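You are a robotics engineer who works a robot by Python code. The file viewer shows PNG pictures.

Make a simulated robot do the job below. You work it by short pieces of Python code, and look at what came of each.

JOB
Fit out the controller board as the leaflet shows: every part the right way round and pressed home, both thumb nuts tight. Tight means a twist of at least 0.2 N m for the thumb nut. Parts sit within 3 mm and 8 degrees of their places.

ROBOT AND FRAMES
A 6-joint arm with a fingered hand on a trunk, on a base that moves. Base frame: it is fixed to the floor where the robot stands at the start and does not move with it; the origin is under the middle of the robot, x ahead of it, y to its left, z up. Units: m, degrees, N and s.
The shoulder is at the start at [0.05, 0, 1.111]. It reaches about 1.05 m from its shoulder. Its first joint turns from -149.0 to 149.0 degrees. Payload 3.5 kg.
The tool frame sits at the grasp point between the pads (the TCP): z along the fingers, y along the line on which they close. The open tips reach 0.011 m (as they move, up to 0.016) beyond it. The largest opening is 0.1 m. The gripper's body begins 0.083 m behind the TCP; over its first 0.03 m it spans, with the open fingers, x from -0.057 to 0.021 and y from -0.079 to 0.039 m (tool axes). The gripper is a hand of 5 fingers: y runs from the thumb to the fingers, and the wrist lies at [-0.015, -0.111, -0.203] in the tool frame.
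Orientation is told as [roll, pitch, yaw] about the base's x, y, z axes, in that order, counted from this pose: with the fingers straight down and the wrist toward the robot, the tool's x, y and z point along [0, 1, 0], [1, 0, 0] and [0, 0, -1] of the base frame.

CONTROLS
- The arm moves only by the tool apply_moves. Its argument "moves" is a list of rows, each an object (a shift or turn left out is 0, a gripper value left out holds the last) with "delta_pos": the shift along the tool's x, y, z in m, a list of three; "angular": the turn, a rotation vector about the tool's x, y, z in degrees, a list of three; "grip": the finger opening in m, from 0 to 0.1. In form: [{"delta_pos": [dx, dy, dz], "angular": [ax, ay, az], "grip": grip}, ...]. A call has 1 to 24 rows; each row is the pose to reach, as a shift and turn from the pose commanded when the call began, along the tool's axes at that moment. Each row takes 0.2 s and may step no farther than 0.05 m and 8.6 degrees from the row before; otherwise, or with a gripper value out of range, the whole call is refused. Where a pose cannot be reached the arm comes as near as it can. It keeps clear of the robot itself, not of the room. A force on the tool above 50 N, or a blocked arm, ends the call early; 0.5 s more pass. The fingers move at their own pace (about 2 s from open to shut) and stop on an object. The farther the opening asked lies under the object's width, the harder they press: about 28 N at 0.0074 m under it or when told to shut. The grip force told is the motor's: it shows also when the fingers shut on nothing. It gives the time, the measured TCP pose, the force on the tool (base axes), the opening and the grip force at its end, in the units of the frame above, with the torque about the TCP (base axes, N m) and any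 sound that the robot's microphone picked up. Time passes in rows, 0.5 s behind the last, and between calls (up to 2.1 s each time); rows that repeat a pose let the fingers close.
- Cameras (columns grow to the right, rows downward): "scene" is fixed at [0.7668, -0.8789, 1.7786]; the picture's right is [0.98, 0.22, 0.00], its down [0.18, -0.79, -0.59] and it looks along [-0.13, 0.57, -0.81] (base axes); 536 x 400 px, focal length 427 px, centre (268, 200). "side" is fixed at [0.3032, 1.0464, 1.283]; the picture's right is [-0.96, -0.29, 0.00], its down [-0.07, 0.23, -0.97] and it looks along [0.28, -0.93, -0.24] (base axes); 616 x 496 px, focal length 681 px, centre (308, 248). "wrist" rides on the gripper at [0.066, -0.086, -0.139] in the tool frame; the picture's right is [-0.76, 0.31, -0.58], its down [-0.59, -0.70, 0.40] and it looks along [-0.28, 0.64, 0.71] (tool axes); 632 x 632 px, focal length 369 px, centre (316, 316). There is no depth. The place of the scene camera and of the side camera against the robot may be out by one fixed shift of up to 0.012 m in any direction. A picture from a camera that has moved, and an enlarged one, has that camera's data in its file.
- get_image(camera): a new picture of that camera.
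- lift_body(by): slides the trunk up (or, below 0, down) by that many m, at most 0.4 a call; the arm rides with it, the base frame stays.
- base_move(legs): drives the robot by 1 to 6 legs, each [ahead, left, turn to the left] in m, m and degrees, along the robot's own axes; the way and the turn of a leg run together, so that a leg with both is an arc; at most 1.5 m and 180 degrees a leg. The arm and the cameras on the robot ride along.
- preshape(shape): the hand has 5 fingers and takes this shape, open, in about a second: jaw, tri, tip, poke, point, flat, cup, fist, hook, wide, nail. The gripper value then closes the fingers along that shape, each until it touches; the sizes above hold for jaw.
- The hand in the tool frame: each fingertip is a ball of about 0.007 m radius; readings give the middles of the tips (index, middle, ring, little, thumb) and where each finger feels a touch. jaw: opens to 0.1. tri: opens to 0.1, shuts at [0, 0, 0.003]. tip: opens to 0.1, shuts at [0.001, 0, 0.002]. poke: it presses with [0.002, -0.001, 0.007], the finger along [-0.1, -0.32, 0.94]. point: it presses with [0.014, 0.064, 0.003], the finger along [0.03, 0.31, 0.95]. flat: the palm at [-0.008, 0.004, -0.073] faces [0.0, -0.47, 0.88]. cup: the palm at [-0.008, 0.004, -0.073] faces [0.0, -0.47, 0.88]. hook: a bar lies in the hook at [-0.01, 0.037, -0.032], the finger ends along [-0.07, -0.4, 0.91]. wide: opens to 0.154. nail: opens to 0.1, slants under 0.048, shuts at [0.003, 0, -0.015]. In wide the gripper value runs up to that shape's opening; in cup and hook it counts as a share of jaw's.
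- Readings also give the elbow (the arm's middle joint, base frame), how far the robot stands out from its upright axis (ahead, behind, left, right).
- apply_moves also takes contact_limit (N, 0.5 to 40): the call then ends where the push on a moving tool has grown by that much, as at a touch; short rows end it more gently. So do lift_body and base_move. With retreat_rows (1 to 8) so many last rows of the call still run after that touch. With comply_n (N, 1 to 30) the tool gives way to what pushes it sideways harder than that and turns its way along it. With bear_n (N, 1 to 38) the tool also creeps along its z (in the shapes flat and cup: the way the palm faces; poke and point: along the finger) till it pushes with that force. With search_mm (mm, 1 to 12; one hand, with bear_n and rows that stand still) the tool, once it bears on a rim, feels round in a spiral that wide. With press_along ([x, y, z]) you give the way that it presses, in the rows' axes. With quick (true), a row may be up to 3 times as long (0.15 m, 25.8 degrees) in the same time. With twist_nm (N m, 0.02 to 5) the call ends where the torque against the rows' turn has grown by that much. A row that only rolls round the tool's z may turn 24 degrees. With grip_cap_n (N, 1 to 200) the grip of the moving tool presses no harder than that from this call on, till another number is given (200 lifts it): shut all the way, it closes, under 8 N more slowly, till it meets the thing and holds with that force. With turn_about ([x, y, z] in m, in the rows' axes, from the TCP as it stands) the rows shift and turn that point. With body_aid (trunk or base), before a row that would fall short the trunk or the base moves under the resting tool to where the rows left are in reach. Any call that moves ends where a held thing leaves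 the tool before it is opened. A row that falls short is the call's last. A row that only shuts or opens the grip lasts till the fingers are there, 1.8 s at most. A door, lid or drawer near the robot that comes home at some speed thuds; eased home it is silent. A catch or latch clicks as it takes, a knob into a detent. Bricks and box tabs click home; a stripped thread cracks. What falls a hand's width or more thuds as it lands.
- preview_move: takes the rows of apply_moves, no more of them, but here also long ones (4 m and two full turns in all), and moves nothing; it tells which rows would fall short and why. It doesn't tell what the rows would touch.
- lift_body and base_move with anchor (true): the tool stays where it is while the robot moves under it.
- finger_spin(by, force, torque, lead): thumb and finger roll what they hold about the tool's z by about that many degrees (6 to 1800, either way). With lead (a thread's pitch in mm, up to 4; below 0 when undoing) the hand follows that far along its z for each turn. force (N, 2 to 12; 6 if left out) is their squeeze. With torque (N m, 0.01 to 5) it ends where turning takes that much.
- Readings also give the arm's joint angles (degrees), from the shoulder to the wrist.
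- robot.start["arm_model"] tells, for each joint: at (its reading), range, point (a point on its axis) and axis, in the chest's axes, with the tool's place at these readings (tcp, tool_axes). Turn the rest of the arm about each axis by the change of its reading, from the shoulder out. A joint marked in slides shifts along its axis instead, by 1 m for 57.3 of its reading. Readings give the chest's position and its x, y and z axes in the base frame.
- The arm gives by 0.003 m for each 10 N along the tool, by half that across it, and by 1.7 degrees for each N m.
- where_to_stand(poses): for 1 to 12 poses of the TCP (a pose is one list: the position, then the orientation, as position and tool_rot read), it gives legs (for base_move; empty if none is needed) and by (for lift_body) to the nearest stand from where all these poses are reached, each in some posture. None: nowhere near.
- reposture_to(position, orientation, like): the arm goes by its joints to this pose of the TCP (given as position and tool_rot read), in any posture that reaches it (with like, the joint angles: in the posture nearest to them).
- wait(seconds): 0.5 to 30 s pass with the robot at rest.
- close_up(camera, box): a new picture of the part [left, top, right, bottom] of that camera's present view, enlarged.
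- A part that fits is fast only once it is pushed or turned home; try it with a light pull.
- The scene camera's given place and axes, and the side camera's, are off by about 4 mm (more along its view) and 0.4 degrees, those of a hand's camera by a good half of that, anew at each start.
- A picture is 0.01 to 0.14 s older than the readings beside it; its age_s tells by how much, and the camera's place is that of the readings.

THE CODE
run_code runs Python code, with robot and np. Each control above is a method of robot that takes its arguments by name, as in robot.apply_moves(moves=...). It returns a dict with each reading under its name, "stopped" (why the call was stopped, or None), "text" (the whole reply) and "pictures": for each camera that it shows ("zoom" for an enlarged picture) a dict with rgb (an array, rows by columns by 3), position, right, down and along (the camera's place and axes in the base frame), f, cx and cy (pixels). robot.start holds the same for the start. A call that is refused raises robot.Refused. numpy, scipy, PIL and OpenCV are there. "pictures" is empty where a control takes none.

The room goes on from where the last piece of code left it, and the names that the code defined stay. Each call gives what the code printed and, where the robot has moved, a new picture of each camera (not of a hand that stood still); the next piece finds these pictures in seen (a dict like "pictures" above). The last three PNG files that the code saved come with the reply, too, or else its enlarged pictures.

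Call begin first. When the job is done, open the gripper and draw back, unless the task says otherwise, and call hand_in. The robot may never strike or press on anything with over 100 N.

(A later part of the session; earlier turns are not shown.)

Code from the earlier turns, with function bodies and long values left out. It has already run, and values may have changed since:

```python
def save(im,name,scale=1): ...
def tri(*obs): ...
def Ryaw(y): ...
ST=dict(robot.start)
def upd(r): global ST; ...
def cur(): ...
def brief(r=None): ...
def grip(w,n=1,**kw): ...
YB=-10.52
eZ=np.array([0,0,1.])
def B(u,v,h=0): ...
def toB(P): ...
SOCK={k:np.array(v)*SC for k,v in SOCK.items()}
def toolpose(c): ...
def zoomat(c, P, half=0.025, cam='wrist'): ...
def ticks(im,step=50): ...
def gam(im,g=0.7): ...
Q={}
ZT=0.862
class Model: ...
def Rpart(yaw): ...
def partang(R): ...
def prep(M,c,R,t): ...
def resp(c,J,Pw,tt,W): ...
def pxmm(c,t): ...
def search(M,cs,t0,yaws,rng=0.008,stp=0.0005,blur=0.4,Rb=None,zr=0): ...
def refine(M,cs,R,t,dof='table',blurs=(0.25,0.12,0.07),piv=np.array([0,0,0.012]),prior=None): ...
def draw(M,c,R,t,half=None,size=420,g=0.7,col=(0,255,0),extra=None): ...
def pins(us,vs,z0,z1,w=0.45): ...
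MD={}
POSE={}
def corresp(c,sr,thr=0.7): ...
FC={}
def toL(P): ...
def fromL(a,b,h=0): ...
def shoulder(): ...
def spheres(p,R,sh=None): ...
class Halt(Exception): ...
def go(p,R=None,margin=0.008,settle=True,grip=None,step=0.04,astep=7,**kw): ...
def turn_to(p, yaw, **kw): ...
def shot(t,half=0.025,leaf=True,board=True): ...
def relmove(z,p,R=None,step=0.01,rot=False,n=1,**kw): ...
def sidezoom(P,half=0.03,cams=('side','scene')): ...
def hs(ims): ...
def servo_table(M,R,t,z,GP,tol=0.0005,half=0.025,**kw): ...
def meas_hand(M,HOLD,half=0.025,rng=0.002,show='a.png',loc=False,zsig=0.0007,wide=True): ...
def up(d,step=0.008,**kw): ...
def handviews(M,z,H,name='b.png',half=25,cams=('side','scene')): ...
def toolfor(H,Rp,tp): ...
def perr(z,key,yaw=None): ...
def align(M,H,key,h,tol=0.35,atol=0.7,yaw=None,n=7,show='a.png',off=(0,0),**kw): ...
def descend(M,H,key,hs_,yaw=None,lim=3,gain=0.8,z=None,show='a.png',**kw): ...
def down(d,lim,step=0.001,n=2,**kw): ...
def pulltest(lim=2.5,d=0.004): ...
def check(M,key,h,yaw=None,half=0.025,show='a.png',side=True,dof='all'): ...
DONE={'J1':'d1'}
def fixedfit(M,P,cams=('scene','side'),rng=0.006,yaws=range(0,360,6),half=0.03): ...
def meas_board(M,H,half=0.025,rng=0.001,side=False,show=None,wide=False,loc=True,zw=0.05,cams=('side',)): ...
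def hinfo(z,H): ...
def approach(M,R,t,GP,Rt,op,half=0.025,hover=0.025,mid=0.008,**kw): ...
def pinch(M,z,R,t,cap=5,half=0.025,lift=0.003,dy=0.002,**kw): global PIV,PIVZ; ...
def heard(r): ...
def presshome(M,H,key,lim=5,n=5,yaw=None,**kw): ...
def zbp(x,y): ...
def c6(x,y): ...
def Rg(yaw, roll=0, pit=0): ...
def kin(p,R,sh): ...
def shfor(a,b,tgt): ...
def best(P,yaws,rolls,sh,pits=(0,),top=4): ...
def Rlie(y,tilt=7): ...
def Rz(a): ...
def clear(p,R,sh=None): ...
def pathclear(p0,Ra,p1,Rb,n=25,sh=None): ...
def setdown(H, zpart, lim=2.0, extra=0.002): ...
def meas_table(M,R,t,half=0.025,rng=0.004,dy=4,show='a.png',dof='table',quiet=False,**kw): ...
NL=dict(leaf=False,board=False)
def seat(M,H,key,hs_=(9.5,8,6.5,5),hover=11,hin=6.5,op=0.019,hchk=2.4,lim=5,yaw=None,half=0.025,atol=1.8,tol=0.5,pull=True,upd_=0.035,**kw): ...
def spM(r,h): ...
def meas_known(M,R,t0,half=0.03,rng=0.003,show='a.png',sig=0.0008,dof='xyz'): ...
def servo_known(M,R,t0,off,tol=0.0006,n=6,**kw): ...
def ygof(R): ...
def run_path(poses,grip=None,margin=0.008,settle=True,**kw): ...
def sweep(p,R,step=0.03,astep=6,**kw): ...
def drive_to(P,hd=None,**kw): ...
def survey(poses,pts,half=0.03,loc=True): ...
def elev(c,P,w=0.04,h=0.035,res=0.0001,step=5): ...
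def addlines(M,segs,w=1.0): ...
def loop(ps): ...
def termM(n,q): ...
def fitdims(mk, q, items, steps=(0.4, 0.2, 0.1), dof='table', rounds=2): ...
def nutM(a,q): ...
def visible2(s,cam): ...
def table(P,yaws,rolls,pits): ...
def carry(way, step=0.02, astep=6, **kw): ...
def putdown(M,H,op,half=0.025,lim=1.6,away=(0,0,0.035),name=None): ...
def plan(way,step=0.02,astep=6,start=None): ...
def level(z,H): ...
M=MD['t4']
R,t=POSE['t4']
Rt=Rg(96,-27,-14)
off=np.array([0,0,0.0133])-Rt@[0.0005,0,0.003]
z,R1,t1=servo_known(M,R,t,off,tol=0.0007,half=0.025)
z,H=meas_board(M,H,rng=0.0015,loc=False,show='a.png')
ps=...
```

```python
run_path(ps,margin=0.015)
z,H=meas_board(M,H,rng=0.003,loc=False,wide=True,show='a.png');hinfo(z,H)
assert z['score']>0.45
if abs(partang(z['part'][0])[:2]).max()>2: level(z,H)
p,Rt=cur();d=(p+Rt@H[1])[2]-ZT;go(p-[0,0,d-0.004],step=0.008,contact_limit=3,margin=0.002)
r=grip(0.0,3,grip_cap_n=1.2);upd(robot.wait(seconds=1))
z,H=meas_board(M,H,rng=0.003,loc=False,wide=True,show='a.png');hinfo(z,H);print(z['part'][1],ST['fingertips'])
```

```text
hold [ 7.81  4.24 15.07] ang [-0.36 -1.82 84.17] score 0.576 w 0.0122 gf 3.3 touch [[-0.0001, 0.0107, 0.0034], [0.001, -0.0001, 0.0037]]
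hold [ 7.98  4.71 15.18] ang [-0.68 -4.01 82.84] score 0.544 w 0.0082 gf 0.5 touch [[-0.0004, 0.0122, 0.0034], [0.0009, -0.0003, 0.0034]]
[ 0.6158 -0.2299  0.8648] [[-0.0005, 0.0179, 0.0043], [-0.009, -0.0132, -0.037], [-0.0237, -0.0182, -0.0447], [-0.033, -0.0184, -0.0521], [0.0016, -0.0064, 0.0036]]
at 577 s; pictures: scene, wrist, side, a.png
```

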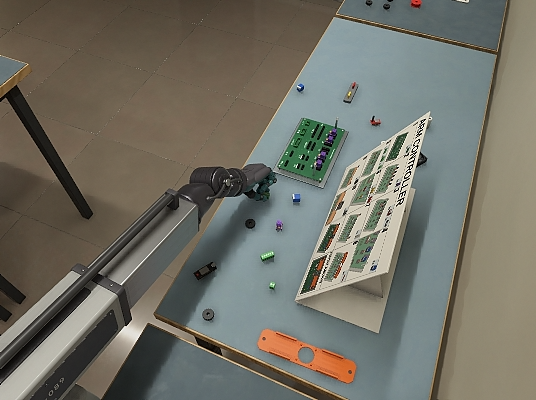

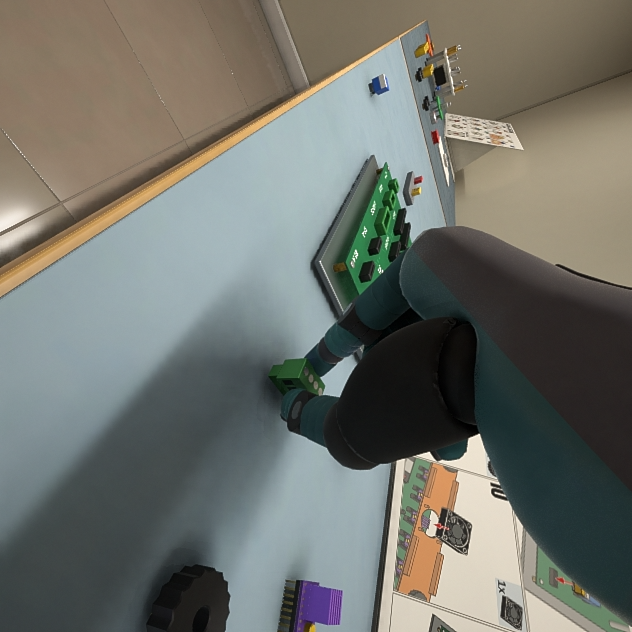

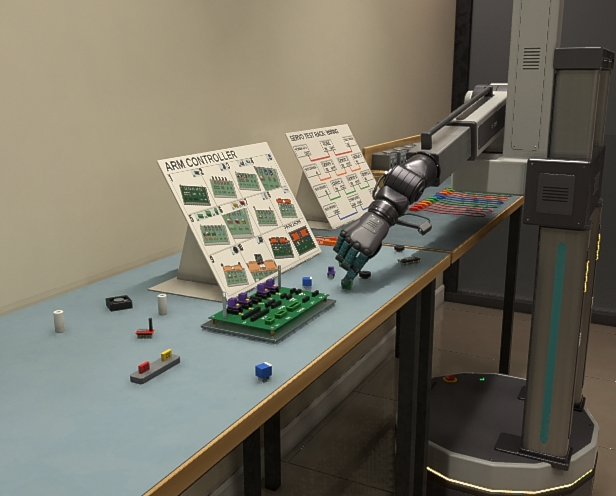

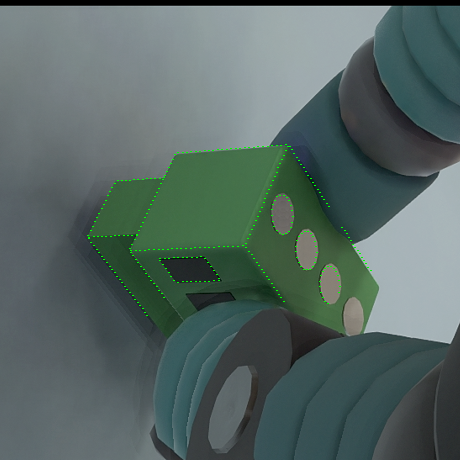

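```python
r=grip(0.0,2,grip_cap_n=3)
r=down(0.006,1.6)
z,H=meas_board(M,H,rng=0.002,loc=False,wide=True,show='a.png');hinfo(z,H);R,t=z['part'];print(t)
assert abs(partang(R)[:2]).max()<8
grip(0.032,2);p,Rt=cur();go(p+[0,0,0.035],step=0.008,contact_limit=3,margin=0.002)
z,R,t=meas_table(M,Rpart(partang(R)[2]),np.array([t[0],t[1],ZT]),show='b.png',rng=0.005,dy=8);POSE['t4']=(R,t)
```

```text
down [0.6157, -0.2354, 0.878] F [1.2, -0.5, 1.3] stopped in row 6: the force on the tool changed by as much as was asked; the commanded pose now lies on the row's line, as far along as the tool got []
hold [ 7.73  4.71 14.77] ang [ 0.46 -0.1  85.67] score 0.547 w 0.015 gf 3.0 touch [[0.0015, 0.012, 0.0034], [0.0007, -0.0001, 0.0028]]
[ 0.6156 -0.2302  0.8618]
table fit [ 0.6175 -0.229   0.862 ] yaw 85.52 score 0.534 n 4 corr [1.  0.6 0.6]
at 583 s; pictures: scene, wrist, side, a.png, b.png
```

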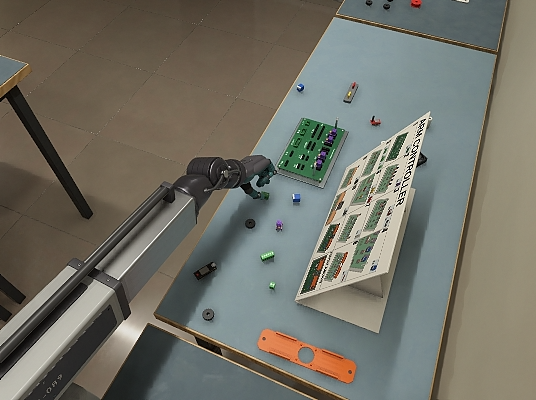

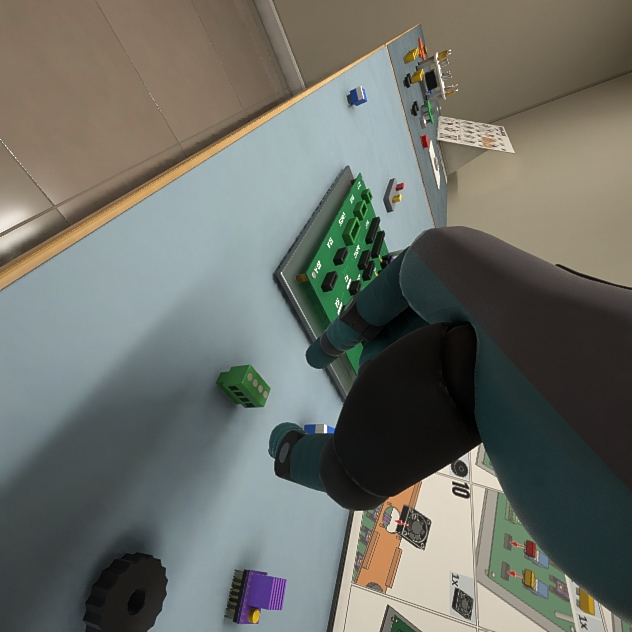

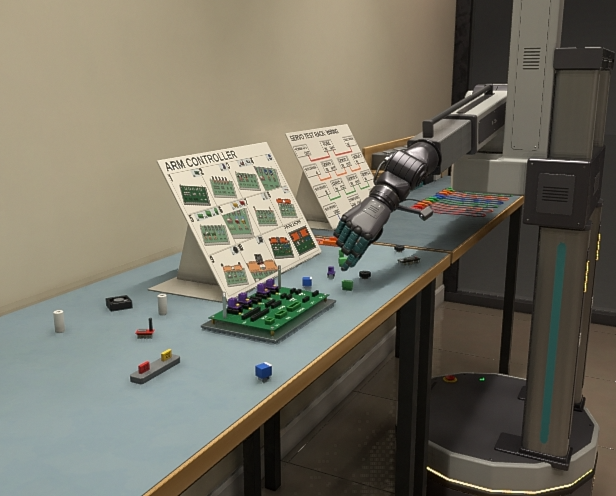

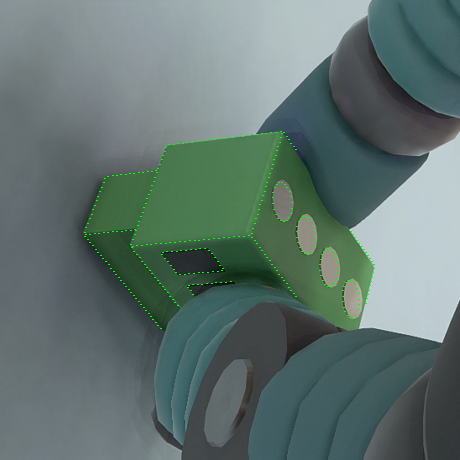

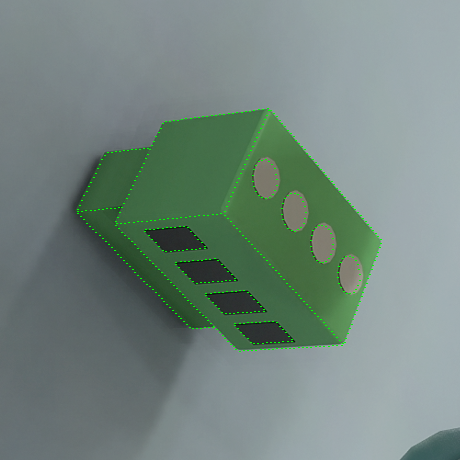

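```python
def relocate(name,M,GP,op,dest,yaw1,cap=4,half=0.025,lift=0.02,hyaw=0,dy=4,**kw):
    R,t=POSE[name];yaw=partang(R)[2]+hyaw
    sweep(t+[0,0,0.075],Ryaw(yaw),grip=op)
    go(t+R@GP+[0,0,0.025],Ryaw(yaw),step=0.02);grip(op,2)
    z,R,t=meas_table(M,R,t,half=half,dy=dy,**kw)
    z,R,t=servo_table(M,R,t,z,GP+[0,0,0.008],tol=0.0015,half=half,quiet=True,**kw)
    z,R,t=servo_table(M,R,t,z,GP,half=half,tol=0.0007,quiet=True,**kw)
    z,H=pinch(M,z,R,t,cap=cap,half=half,dy=0.001)
    globals()['H']=H
    if z['score']<0.42: raise Halt('poor hold')
    up(lift-0.003);p,Rt=cur()
    sweep([dest[0],dest[1],p[2]],Ryaw(yaw1+hyaw),step=0.02)
    z,H=meas_board(M,H,rng=0.003,loc=False,wide=True,half=half);globals()['H']=H
    if z['score']<0.42: raise Halt('poor hold')
    return putdown(M,H,op+0.006,half=half,name=name)
go(cur()[0]+[0,-0.02,0.04],Ryaw(85),step=0.02)
GPt=np.array([0,-0.0005,0.0158])
R,t=relocate('t6',MD['t6'],GPt,0.026,(0.66,-0.40),0,half=0.028,**NL)
```

```text
table fit [ 0.6635 -0.4031  0.862 ] yaw 126.09 score 0.516 n 0 corr [0. 0. 0.]
servo rest [-0.18  0.25  0.45]
servo rest [ 0.15  0.39 -1.02]
hold [-0.05  3.09 14.84] ang [  0.13   4.44 126.75] score 0.492 w 0.0114 gf 3.9 touch [[0.0009, 0.0097, 0.0031], [-0.0003, -0.0017, 0.0033]]
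hold [ 0.06  2.96 14.84] ang [0.59 4.16 0.96] score 0.576 w 0.0114 gf 3.5 touch [[0.0007, 0.0096, 0.0035], [0.0002, -0.0015, 0.0029]]
down [0.6589, -0.3992, 0.8785] F [0.1, 0.1, 0.7] stopped in row 7: the force on the tool changed by as much as was asked; the commanded pose now lies on the row's line, as far along as the tool got []
hold [-0.17  3.27 14.78] ang [0.19 3.72 1.39] score 0.556 w 0.0115 gf 3.7 touch [[0.001, 0.0097, 0.0025], [-0.0005, -0.002, 0.0031]]
[ 0.6641 -0.4003  0.863 ]
table fit [ 0.6631 -0.4004  0.862 ] yaw 0.94 score 0.588 n 0 corr [0. 0. 0.]
at 610 s; pictures: scene, wrist, side, a.png, b.png
```

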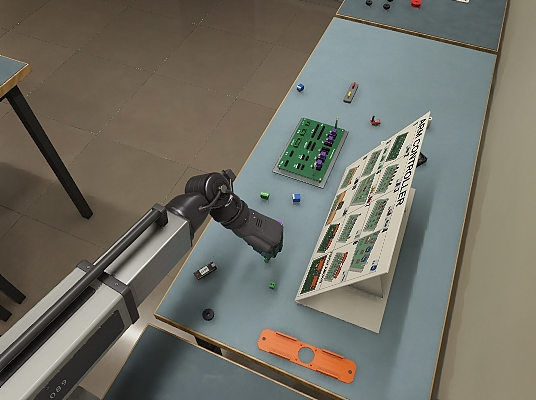

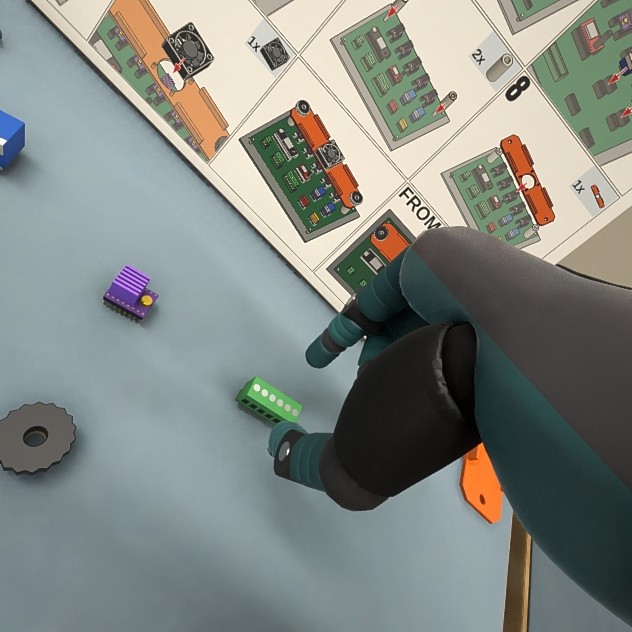

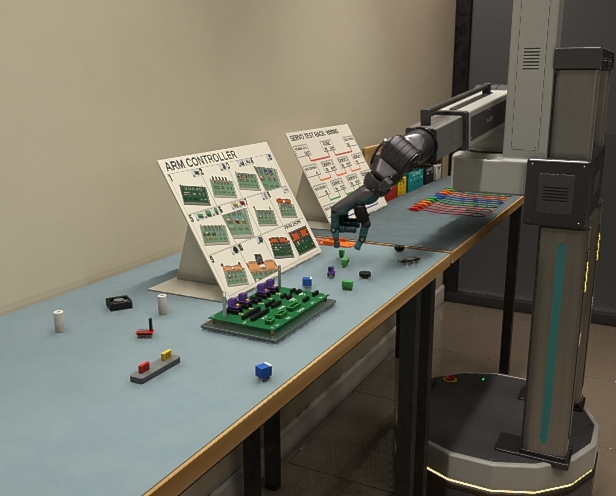

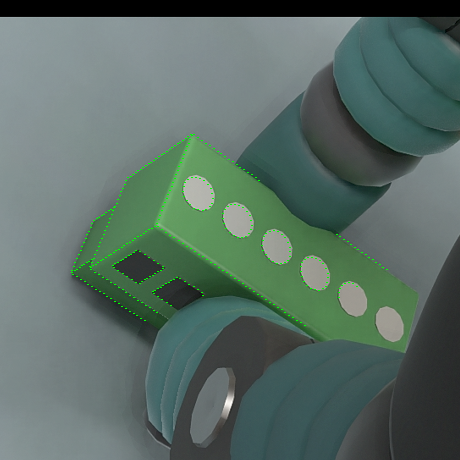

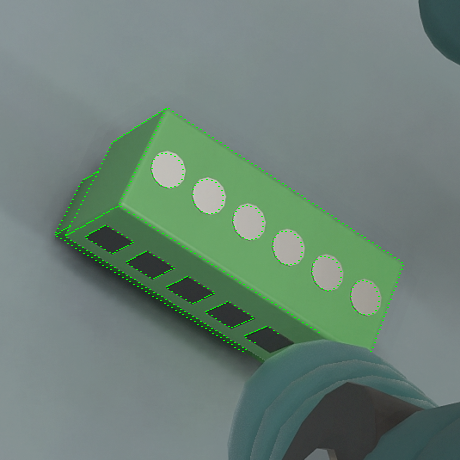

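```python
up(0.025,0.015)
R,t=relocate('t2',MD['t2'],GPt,0.026,(0.625,-0.465),0,cap=3.5,**NL)
up(0.03,0.015)
PV={}
pts=dict(mcu=np.array([0.528,-0.467,0.872]),n1=np.array([0.569,-0.571,0.872]),n2=POSE['n2'][1]+[0,0,0.008])
survey([([0.58,-0.46,0.95],Ryaw(0)),([0.55,-0.44,0.95],Ryaw(50)),([0.52,-0.44,0.95],Ryaw(110))],pts,half=0.036)
print({k:[z['n'] for z in v] for k,v in PV.items()})
save(hs([ticks(gam(z['rgb'],0.6)) for z in PV['mcu']]),'a.png',0.85)
```

```text
table fit [ 0.6905 -0.4744  0.862 ] yaw 85.64 score 0.471 n 0 corr [0. 0. 0.]
servo rest [ 0.57 -1.19 -0.37]
servo rest [ 0.54 -0.46  0.23]
hold [ 0.12  2.2  15.9 ] ang [ 1.    6.5  87.32] score 0.502 w 0.0148 gf 3.2 touch [[0.0017, 0.0096, 0.0025], [0.0002, -0.0028, 0.002]]
hold [ 0.1   2.3  15.96] ang [0.7  5.4  1.38] score 0.535 w 0.0148 gf 3.8 touch [[0.0005, 0.0081, 0.0033], [-0.0006, -0.0028, 0.0028]]
down [0.6256, -0.4632, 0.8778] F [-0.6, 0.0, 2.4] stopped in row 7: the force on the tool changed by as much as was asked; the commanded pose now lies on the row's line, as far along as the tool got []
hold [ 0.3   2.86 15.99] ang [1.13 2.54 1.09] score 0.474 w 0.0142 gf 3.7 touch [[0.0015, 0.0081, 0.0031], [0.0, -0.003, 0.0045]]
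[ 0.6286 -0.4641  0.8609]
table fit [ 0.628  -0.4633  0.862 ] yaw -0.43 score 0.544 n 0 corr [0. 0. 0.]
locate n 21 21 res 0.027 rot [-0.0564  0.0231  0.022 ] mm [0.4062 1.3411 1.2674]
locate n 27 27 res 0.044 rot [-0.0468 -0.0756  0.0276] mm [-0.0399  1.2006 -0.8332]
locate: few 0
{'mcu': [21, 27, 0], 'n1': [21], 'n2': [21, 27]}
at 641 s; pictures: scene, wrist, side, b.png, a.png
```

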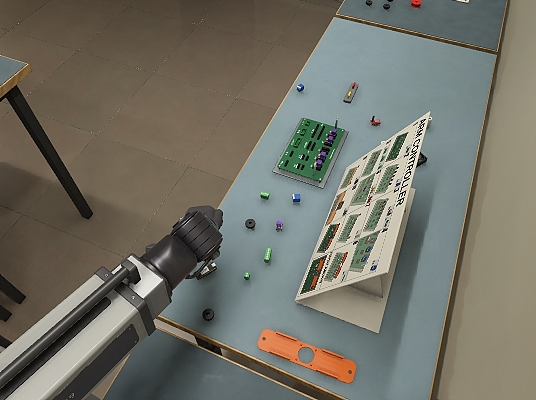

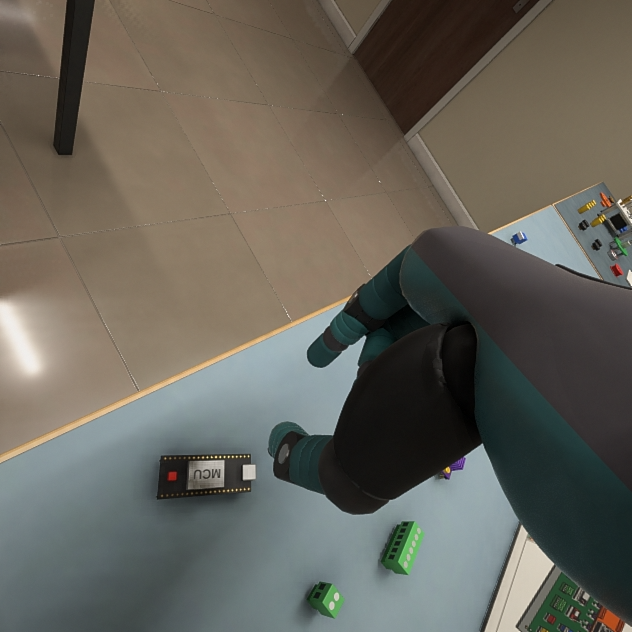

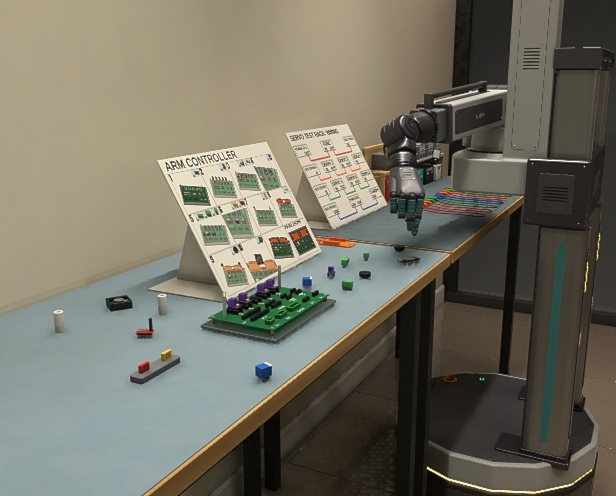

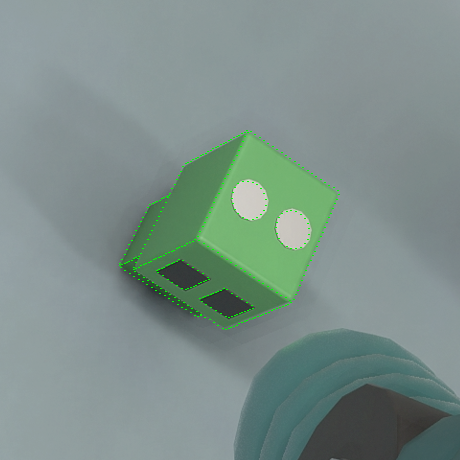

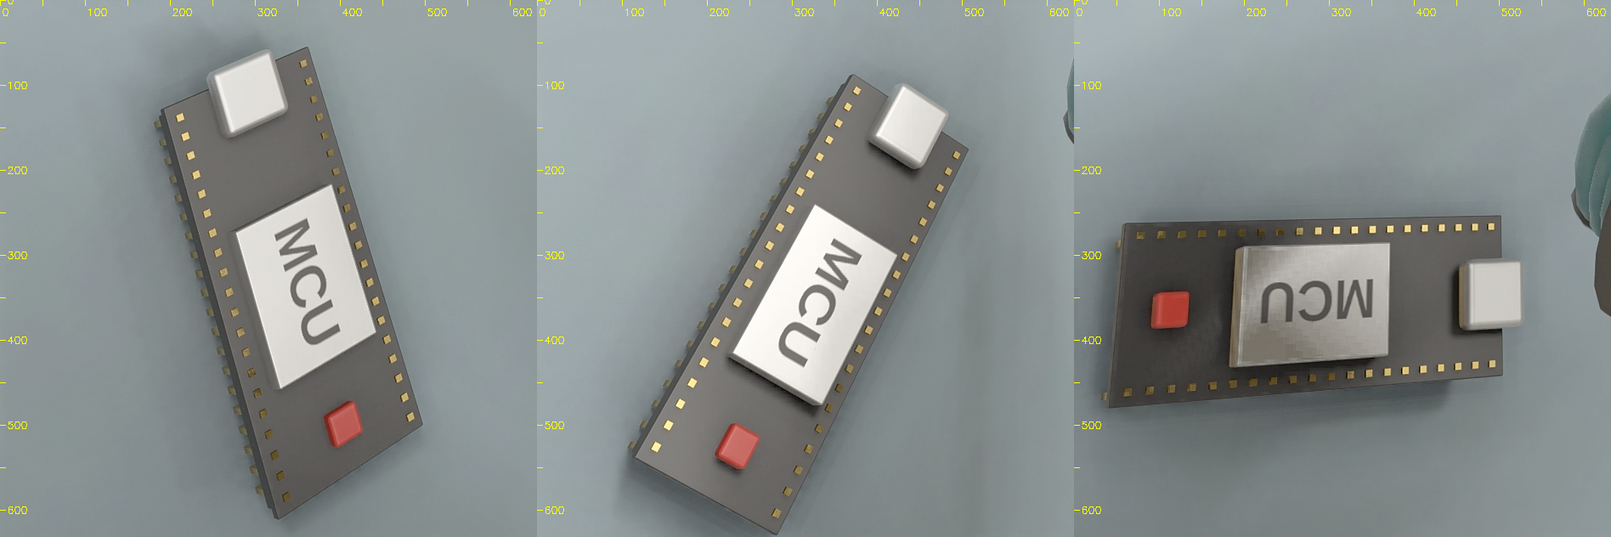

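```python
MCUV=PV['mcu'];NUTV=[PV['n1'][0]]+PV['n2']
sweep([0.66,-0.47,1.08],Ryaw(70))
drive_to(fromL(-0.68,0.99))
drive_to(fromL(-0.68,0.04),0)
drive_to([0.012,0.0])
sweep([0.672,-0.311,0.96],Ryaw(6),grip=0.026)
```

```text
base [-0.0214, -0.9497, -10.2] [-0.6832  0.992 ] None tcp [-0.4254  0.4201  0.2171] 
base [0.1338, 0.0073, 0.7] [-0.6849  0.0225] None tcp [-0.5403 -0.5866  0.217 ] 
base [0.0132, 0.0008, 0.6] [-0.8028  0.0484] None tcp [-0.6557 -0.5581  0.2169]
at 664 s; pictures: scene, wrist, side
```

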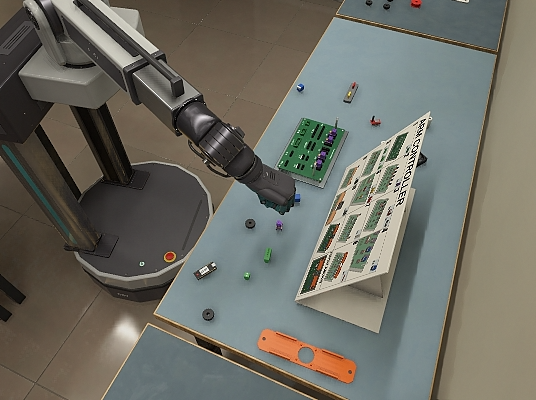

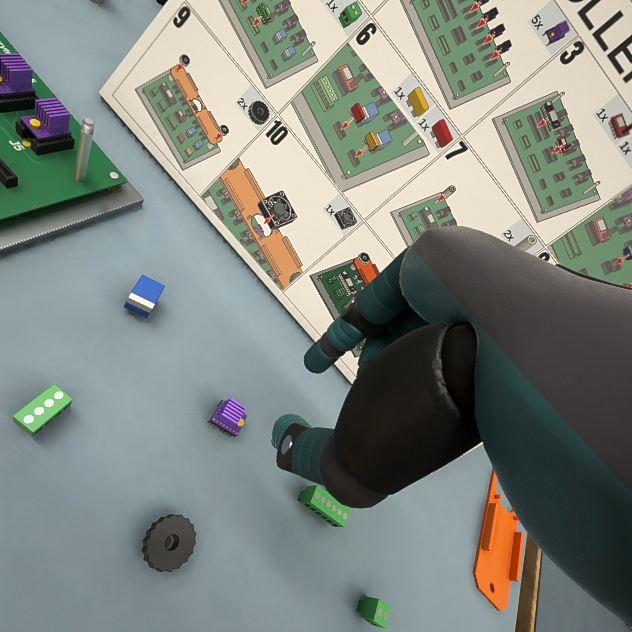

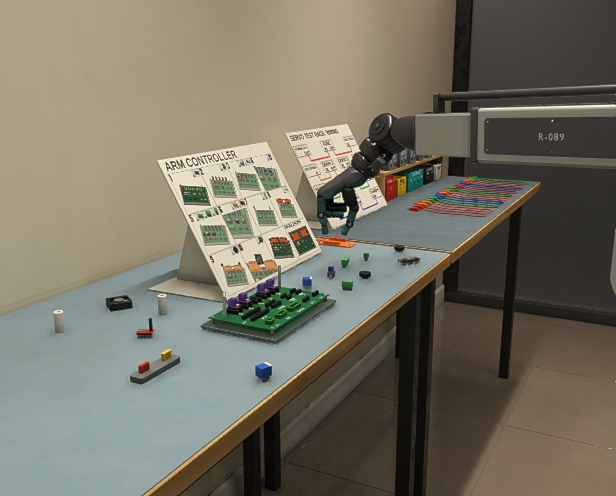

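```python
M=MD['drv'];R,t=POSE['d5'];yaw=partang(R)[2]-90
z,R,t=approach(M,R,t,np.array([0.0,0.002,0.0210]),Ryaw(yaw),0.026)
z,H=pinch(M,z,R,t,cap=4.5)
assert z['score']>0.45
up(0.045,0.015)
sweep([0.665,-0.19,0.932],Ryaw(-70),step=0.025)
p,Rt=toolfor(H,Rpart(YB),B(10,-10,29));go(p,Rt,step=0.025)
p,Rt=toolfor(H,Rpart(YB),B(*SOCK['J3'],28));go(p,Rt,step=0.015,contact_limit=3)
z,H=align(M,H,'J3',20,atol=1.5,n=3,tol=0.8)
z,H=align(M,H,'J3',11,atol=1.8,n=4,tol=0.5)
handviews(M,z,H,half=40)
```

```text
table fit [ 0.6724 -0.3113  0.862 ] yaw 95.66 score 0.597 n 17 corr [ 0.5  0.2 -1.1]
table fit [ 0.6724 -0.3113  0.862 ] yaw 95.65 score 0.602 n 13 corr [ 0.7  0.6 -0.2]
servo rest [ 0.34 -0.96  0.25]
table fit [ 0.6724 -0.3113  0.862 ] yaw 95.68 score 0.609 n 11 corr [0.3 0.2 0.2]
table fit [ 0.6724 -0.3113  0.862 ] yaw 95.63 score 0.611 n 11 corr [-0.4  1.1  0.5]
table fit [ 0.6724 -0.3113  0.862 ] yaw 95.71 score 0.602 n 11 corr [-1.2 -1.3 -1.1]
servo rest [ 0.27 -0.1  -0.5 ]
hold [-1.97  2.69 20.54] ang [ 0.58  0.06 96.36] score 0.621 w 0.0079 gf 4.3 touch [[0.0014, 0.0096, 0.003], [-0.0005, -0.003, 0.0036]]
J3 off u,v,h [ 0.48 -0.93 25.52] ang [ 0.2  -0.72  0.83] score 0.669 n 5 F [-0.3, -0.5, 0.4] w 0.0066 gf 4.3
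J3 off u,v,h [ 0.69  0.35 21.32] ang [-0.32 -1.7   0.65] score 0.671 n 5 F [0.8, -0.2, -1.1] w 0.0063 gf 3.9
J3 off u,v,h [-0.09  0.25 19.36] ang [ 0.14 -0.15  0.17] score 0.669 n 5 F [0.1, -0.1, 0.0] w 0.0064 gf 3.9
J3 off u,v,h [-0.06  0.22 19.31] ang [ 0.12 -0.14  0.17] score 0.67 n 5 F [0.1, -0.1, 0.0] w 0.0064 gf 3.9
J3 off u,v,h [ 0.22  1.8  11.12] ang [ 0.42  0.22 -2.18] score 0.643 n 4 F [0.1, -0.3, 0.0] w 0.007 gf 4.8
J3 off u,v,h [ 0.21  0.11 11.21] ang [0.32 0.06 0.07] score 0.641 n 5 F [0.3, 1.5, 0.8] w 0.0069 gf 4.5
at 683 s; pictures: scene, wrist, side, a.png, b.png
```

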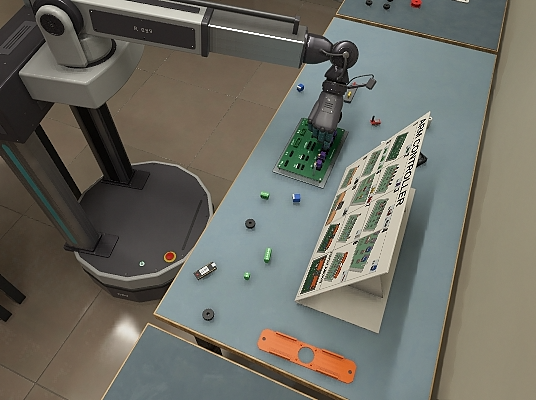

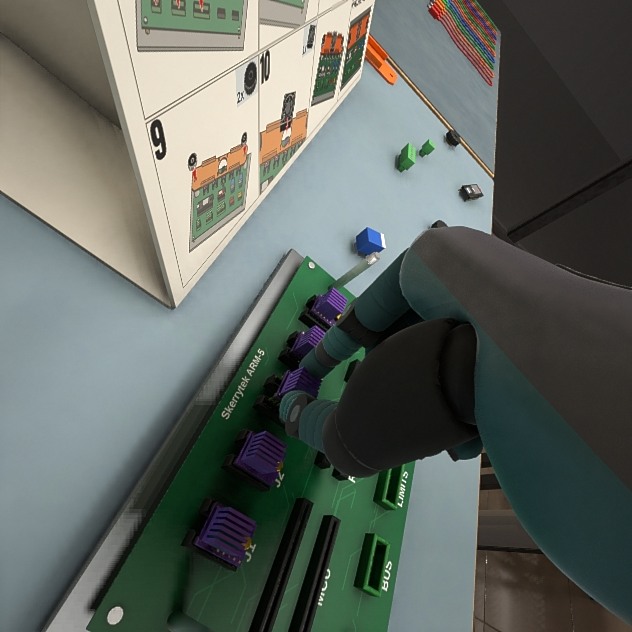

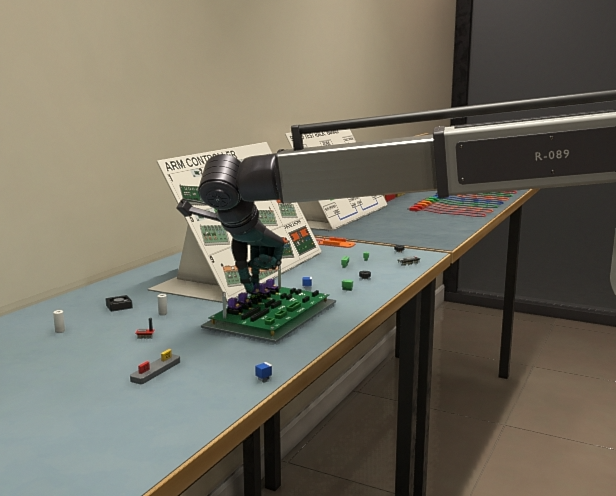

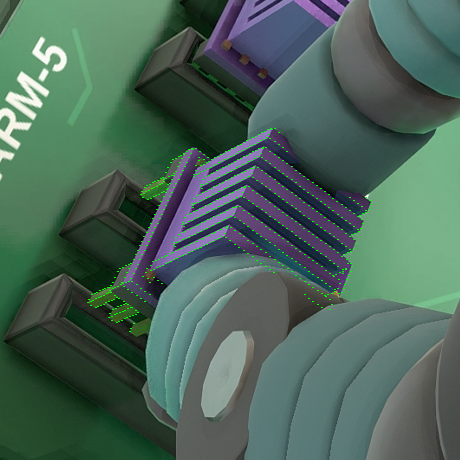

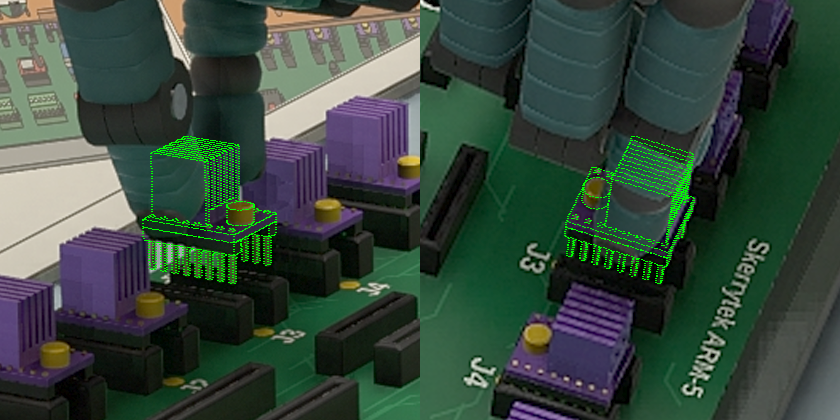

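```python
z,H=descend(M,H,'J3',[9.5,8,6.5,5],z=z,loc='leaf')
assert toB(z['part'][1])[2]<6.5 and not ST['stopped']
ok,z,H=presshome(M,H,'J3',loc='leaf',n=6);print(ok,ST['fingertips'],ST['touch'])
if ok:
    r=upd(robot.apply_moves(moves=[dict(delta_pos=[0,0.001,-0.001],grip=0.016)]*3));brief();print(r['fingertips'],r.get('touch'))
    r=up(0.035,0.004,contact_limit=4);brief();z=check(M,'J3',2.4)
```

```text
J3 off u,v,h [ 0.21  0.11 11.21] ang [0.32 0.06 0.07] score 0.641 n 5 F [0.3, 1.5, 0.8] w 0.0069 gf 4.5
J3 off u,v,h [-0.4  -0.93 10.24] ang [0.22 1.2  1.73] score 0.677 n 25 F [-0.1, 0.2, 0.2] w 0.0074 gf 4.5
   meanF [-0.07, 0.25, -0.29] hold [-1.74  2.69 20.53]
J3 off u,v,h [ 0.25 -0.29  8.32] ang [0.21 1.11 1.82] score 0.669 n 23 F [0.4, 0.2, 1.0] w 0.0074 gf 4.2
   meanF [-0.15, -0.25, -0.19] hold [-1.71  2.69 20.46]
J3 off u,v,h [ 0.16 -0.69  6.79] ang [-1.05  1.4   1.42] score 0.691 n 22 F [0.0, -0.5, 1.1] w 0.0075 gf 4.3
   meanF [0.1, 0.31, 0.65] hold [-2.13  2.81 20.44]
J3 off u,v,h [ 0.01 -0.09  4.76] ang [-1.24  1.02  1.27] score 0.633 n 22 F [0.0, 0.2, -0.4] w 0.0075 gf 4.9
   meanF [-0.29, 0.21, -0.08] hold [-2.24  2.77 20.44]
down [0.7491, -0.0457, 0.9049] F [0.55, -0.29, 0.24] None []
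J3 off u,v,h [-0.04 -0.2   2.67] ang [0.13 0.96 1.19] score 0.611 n 21 F [-0.8, -0.6, 0.1] w 0.0075 gf 4.8
down [0.7488, -0.046, 0.9046] F [0.2, 0.26, 0.83] None []
J3 off u,v,h [ 0.   -0.13  2.03] ang [-0.48  1.2   1.09] score 0.597 n 22 F [-0.4, -0.6, 1.3] w 0.0075 gf 5.2
down [0.7491, -0.0454, 0.903] F [1.0, 1.22, 4.65] None ['heard: snap']
J3 off u,v,h [ 0.49 -0.42  1.42] ang [-0.08  0.17  0.69] score 0.622 n 21 F [0.5, 2.3, 4.2] w 0.0074 gf 4.4
True [[0.0009, 0.0139, 0.0034], [-0.0078, -0.0154, -0.0456], [-0.023, -0.0193, -0.0524], [-0.0318, -0.0185, -0.0591], [0.0008, -0.0093, 0.0033]] [[0.0013, 0.009, 0.0028], None, None, None, [-0.0002, -0.0031, 0.0022]]
t 691.5 p [0.7497, -0.0462, 0.9037] rot [0.1, 0.6, -99.2] F [-0.8, -0.7, 0.1] T [0.03, -0.01, 0.02] w 0.0178 gf 0.0 stop None
[[0.0016, 0.0171, 0.0028], [-0.0078, -0.0154, -0.0456], [-0.0231, -0.0194, -0.0511], [-0.0329, -0.0182, -0.0603], [-0.0005, -0.0128, 0.0034]] [None, None, None, None, [-0.0004, -0.0215, -0.0013]]
t 693.7 p [0.7497, -0.0477, 0.9388] rot [0.1, 0.6, -99.2] F [0.6, -1.1, 0.3] T [-0.01, -0.02, 0.01] w 0.0156 gf 0.1 stop None
J3 off u,v,h [-0.18 -0.1   2.35] ang [-0.3   0.29  0.49] score 0.414 n 5 F [0.6, -1.1, 0.3] w 0.0156 gf 0.1
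at 694 s; pictures: scene, wrist, side, a.png
```

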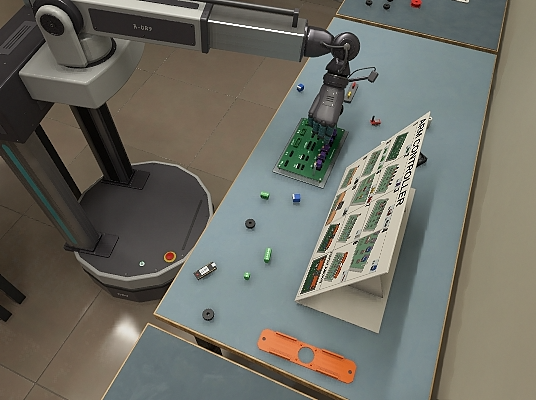

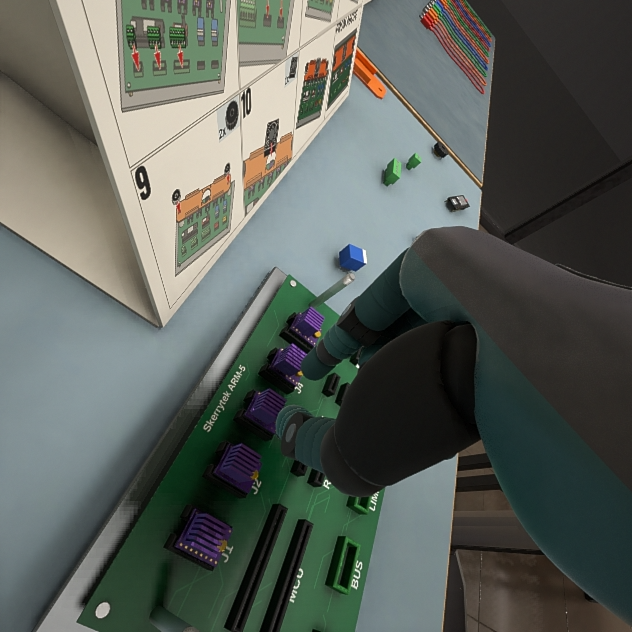

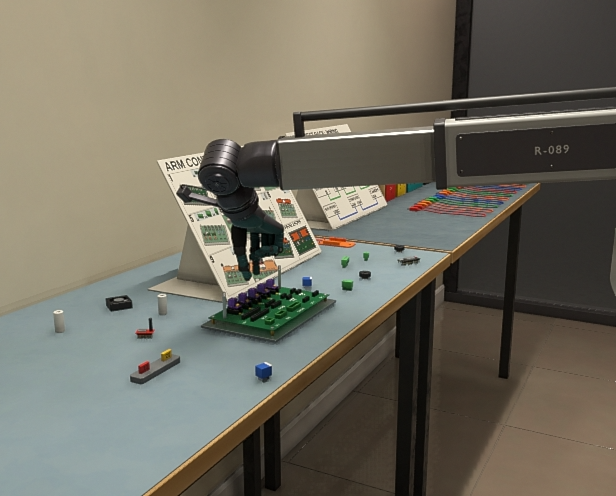

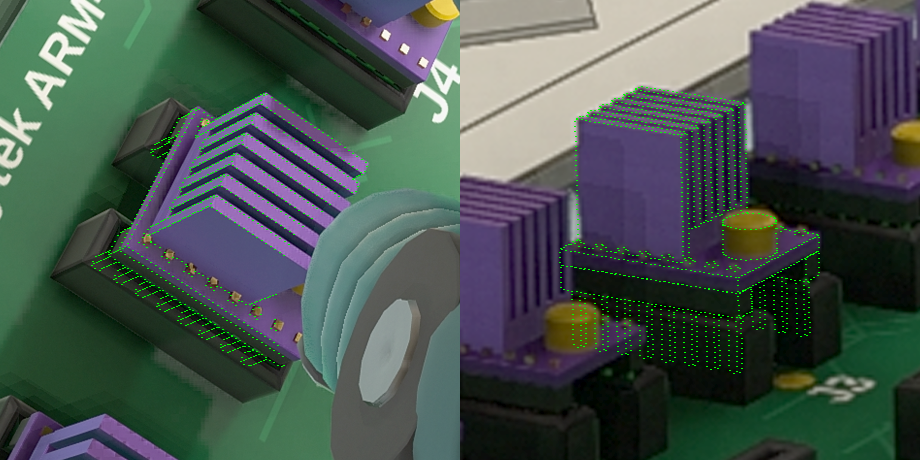

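```python
DONE['J3']='d5';up(0.05,0.02)
def mcuM(a,q):
    L,W,s0,s1,sw,sz,u0,u1,uw,uz,b0,b1,bz,zt=q
    M=Model([(-L,L,-W,W,8.5,zt),(-25.4,25.4,-10.1,-7.65,6,8.5,.6),(-25.4,25.4,7.65,10.1,6,8.5,.6),(s0,s1,-sw,sw,zt,sz),(u0,u1,-uw,uw,zt,uz),(b0,b1,-2,2,zt,bz)]+pins(np.linspace(-24.13,24.13,20),(-8.89,8.89),0,zt+0.6),step=0.8)
    return M
c0,c1=MCUV[:2];k=1/0.85
for n,a,b in [('cFL',(162,110),(852-537,74)),('cBL',(308,46),(968-537,149)),('cFR',(278,518),(635-537,457)),('cBR',(423,424),(777-537,534)),('pFL',(180,117),(857-537,90)),('pFR',(287,497),(656-537,447)),('pBL',(304,63),(956-537,155)),('sFL',(236,232),(815-537,205)),('sBR',(376,331),(821-537,404)),('btn',(345,423),(738-537,445)),('usb',(250,92),(910-537,121))]:
    Q[n]=tri((c0,a[0]*k,a[1]*k),(c1,b[0]*k,b[1]*k))[0]
ctr=(Q['pFR']+Q['pBL'])/2;uu=Q['pFR']-Q['pFL'];uu[2]=0;uu/=np.linalg.norm(uu);vv=np.cross(eZ,uu);yaw=np.degrees(np.arctan2(vv[1],vv[0]));print(ctr,yaw)
for n in 'cFL cBL cFR cBR pFL pFR pBL sFL sBR btn usb'.split(): p=Q[n];print(n,((p-ctr)@uu*1000).round(2),((p-ctr)@vv*1000).round(2),((p[2]-ZT)*1000).round(2))
q=[26,10.5,-8.5,11.5,7,12.6,-27.5,-20,4,13.1,17.5,21.5,12.1,10.1]
items=[[0,c,Rpart(yaw),np.array([ctr[0],ctr[1],ZT])] for c in MCUV[:2]]
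qm=fitdims(mcuM,q,items,steps=(0.6,0.3,0.12),rounds=1);MD['mcu']=mcuM(0,qm);POSE['mcu']=(items[0][2],items[0][3]);print(POSE['mcu'][1],partang(POSE['mcu'][0]))
cs=[zoomat(FC['side'],ctr,0.035,'side')]
save(hs([draw(MD['mcu'],c,R,t,size=520,g=0.5) for a,c,R,t in items]+[draw(MD['mcu'],cs[0],*POSE['mcu'],size=520,g=0.5)]),'a.png')
```

```text
[ 0.5293 -0.4699  0.8731] -41.80024584353093
cFL -25.81 -10.57 10.19
cBL -25.96 10.48 10.0
cFR 25.83 -10.35 10.33
cBR 25.8 10.3 10.76
pFL -24.07 -8.93 11.0
pFR 24.04 -8.93 11.27
pBL -24.04 8.93 10.83
sFL -7.83 -6.72 13.14
sBR 11.81 6.9 13.24
btn 19.92 -0.08 12.4
usb -23.51 -0.51 13.97
[ 26.   11.7  -7.9  11.8   6.7  12.6 -27.5 -19.4   4.   13.1  18.1  21.8  12.4   9.8] 0.658
[ 26.    11.85  -7.75  11.95   6.7   12.75 -27.5  -19.4    4.    12.8   18.25  21.95  12.1    9.8 ] 0.606
[ 26.    11.79  -7.75  12.01   6.94  12.75 -27.38 -19.28   4.12  12.92  18.19  21.95  11.86   9.8 ] 0.533
[ 0.5294 -0.4703  0.862 ] [  0.       0.     -41.6287]
at 695 s; pictures: scene, wrist, side, a.png
```

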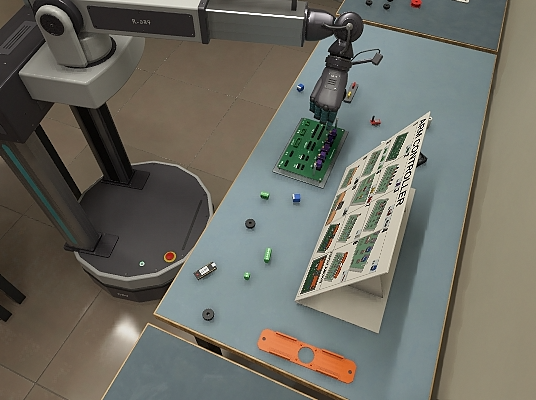

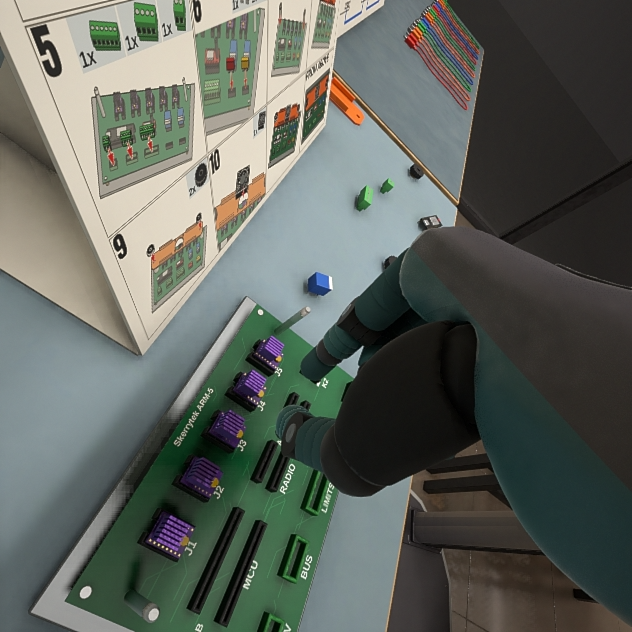

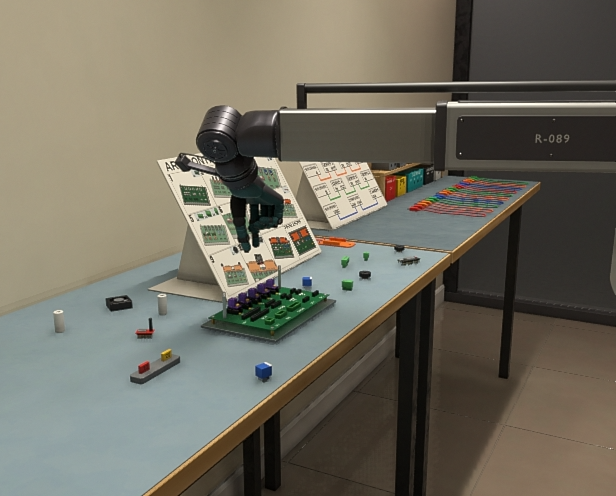

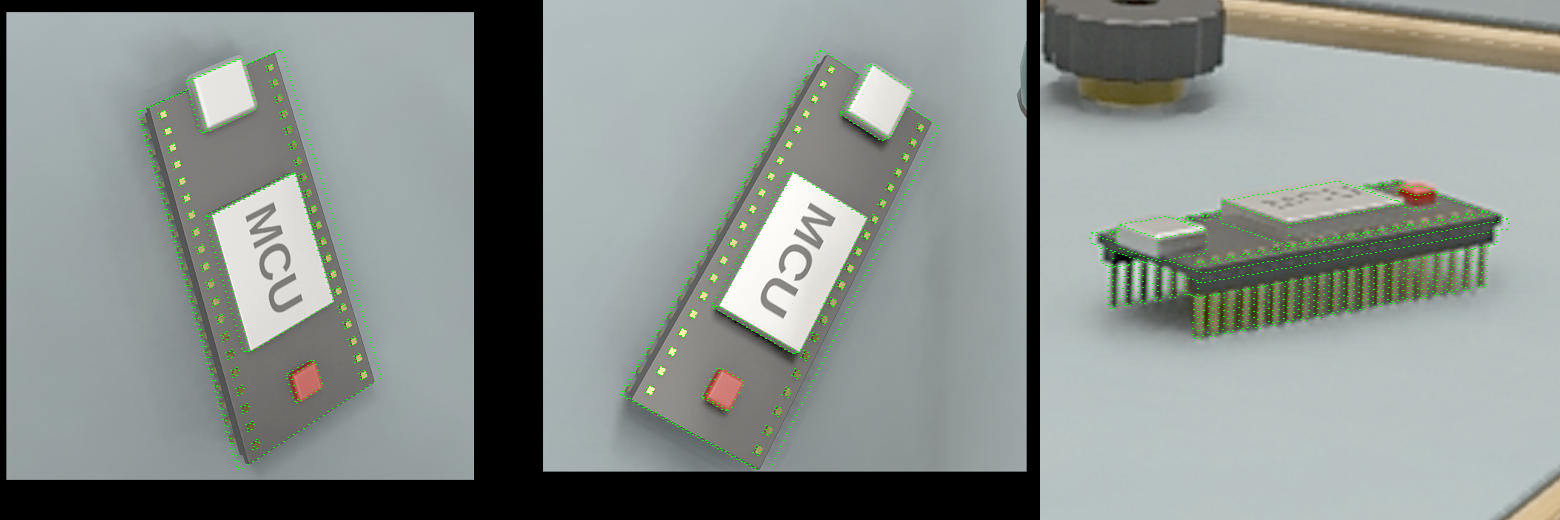

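```python
qm=[26,10.5,-8,12,7,12.9,-27.3,-19.5,4,13.3,18,22,12.1,10.1];MD['mcu']=mcuM(0,qm);M=MD['mcu']
R,t=POSE['mcu'];yaw=partang(R)[2]
sweep([0.68,-0.25,0.99],Ryaw(-60));sweep(t+[0,0,0.08],Ryaw(yaw))
upd(robot.preshape(shape='tri'));grip(0.034,3);print(ST['fingertips'])
GP=np.array([0.0,0.0,0.0114])
go(t+R@GP+[0,0,0.025],Ryaw(yaw),step=0.02)
z,R,t=meas_table(M,R,t,half=0.036,dy=2)
z,R,t=servo_table(M,R,t,z,GP+[0,0,0.008],tol=0.0012,half=0.036,quiet=True)
z,R,t=servo_table(M,R,t,z,GP,half=0.036,tol=0.0005,quiet=True)
print(ST['fingertips'],ST.get('touch'),z['n'],toolpose(z)[0]);brief()
save(hs([gam(q['rgb']) for q in sidezoom(t+[0,0,0.015],0.04)]),'b.png')
```

```text
[[0.0092, 0.0246, 0.0029], [-0.0093, 0.0243, 0.004], [-0.0232, -0.0175, -0.0418], [-0.0327, -0.0165, -0.0485], [0.0004, -0.026, 0.0031]]
locate: few 1
table fit [ 0.5297 -0.4712  0.862 ] yaw -41.7 score 0.592 n 1 corr [0. 0. 0.]
locate: few 1
locate: few 1
servo rest [0.09 0.57 0.57]
locate: few 1
locate: few 1
locate: few 1
locate: few 1
locate: few 1
locate: few 1
servo rest [0.38 0.46 1.77]
[[0.0092, 0.0246, 0.0029], [-0.0093, 0.0243, 0.004], [-0.0232, -0.0175, -0.0418], [-0.0327, -0.0165, -0.0485], [-0.0003, -0.0247, 0.0026]] None 1 [ 0.5288 -0.4706  0.8752]
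t 710.2 p [0.5289, -0.4706, 0.8744] rot [0.0, -0.1, -41.6] F [0.1, 0.6, -0.5] T [0.01, -0.02, 0.04] w 0.0355 gf 0.2 stop None
at 710 s; pictures: scene, wrist, side, a.png, b.png
```

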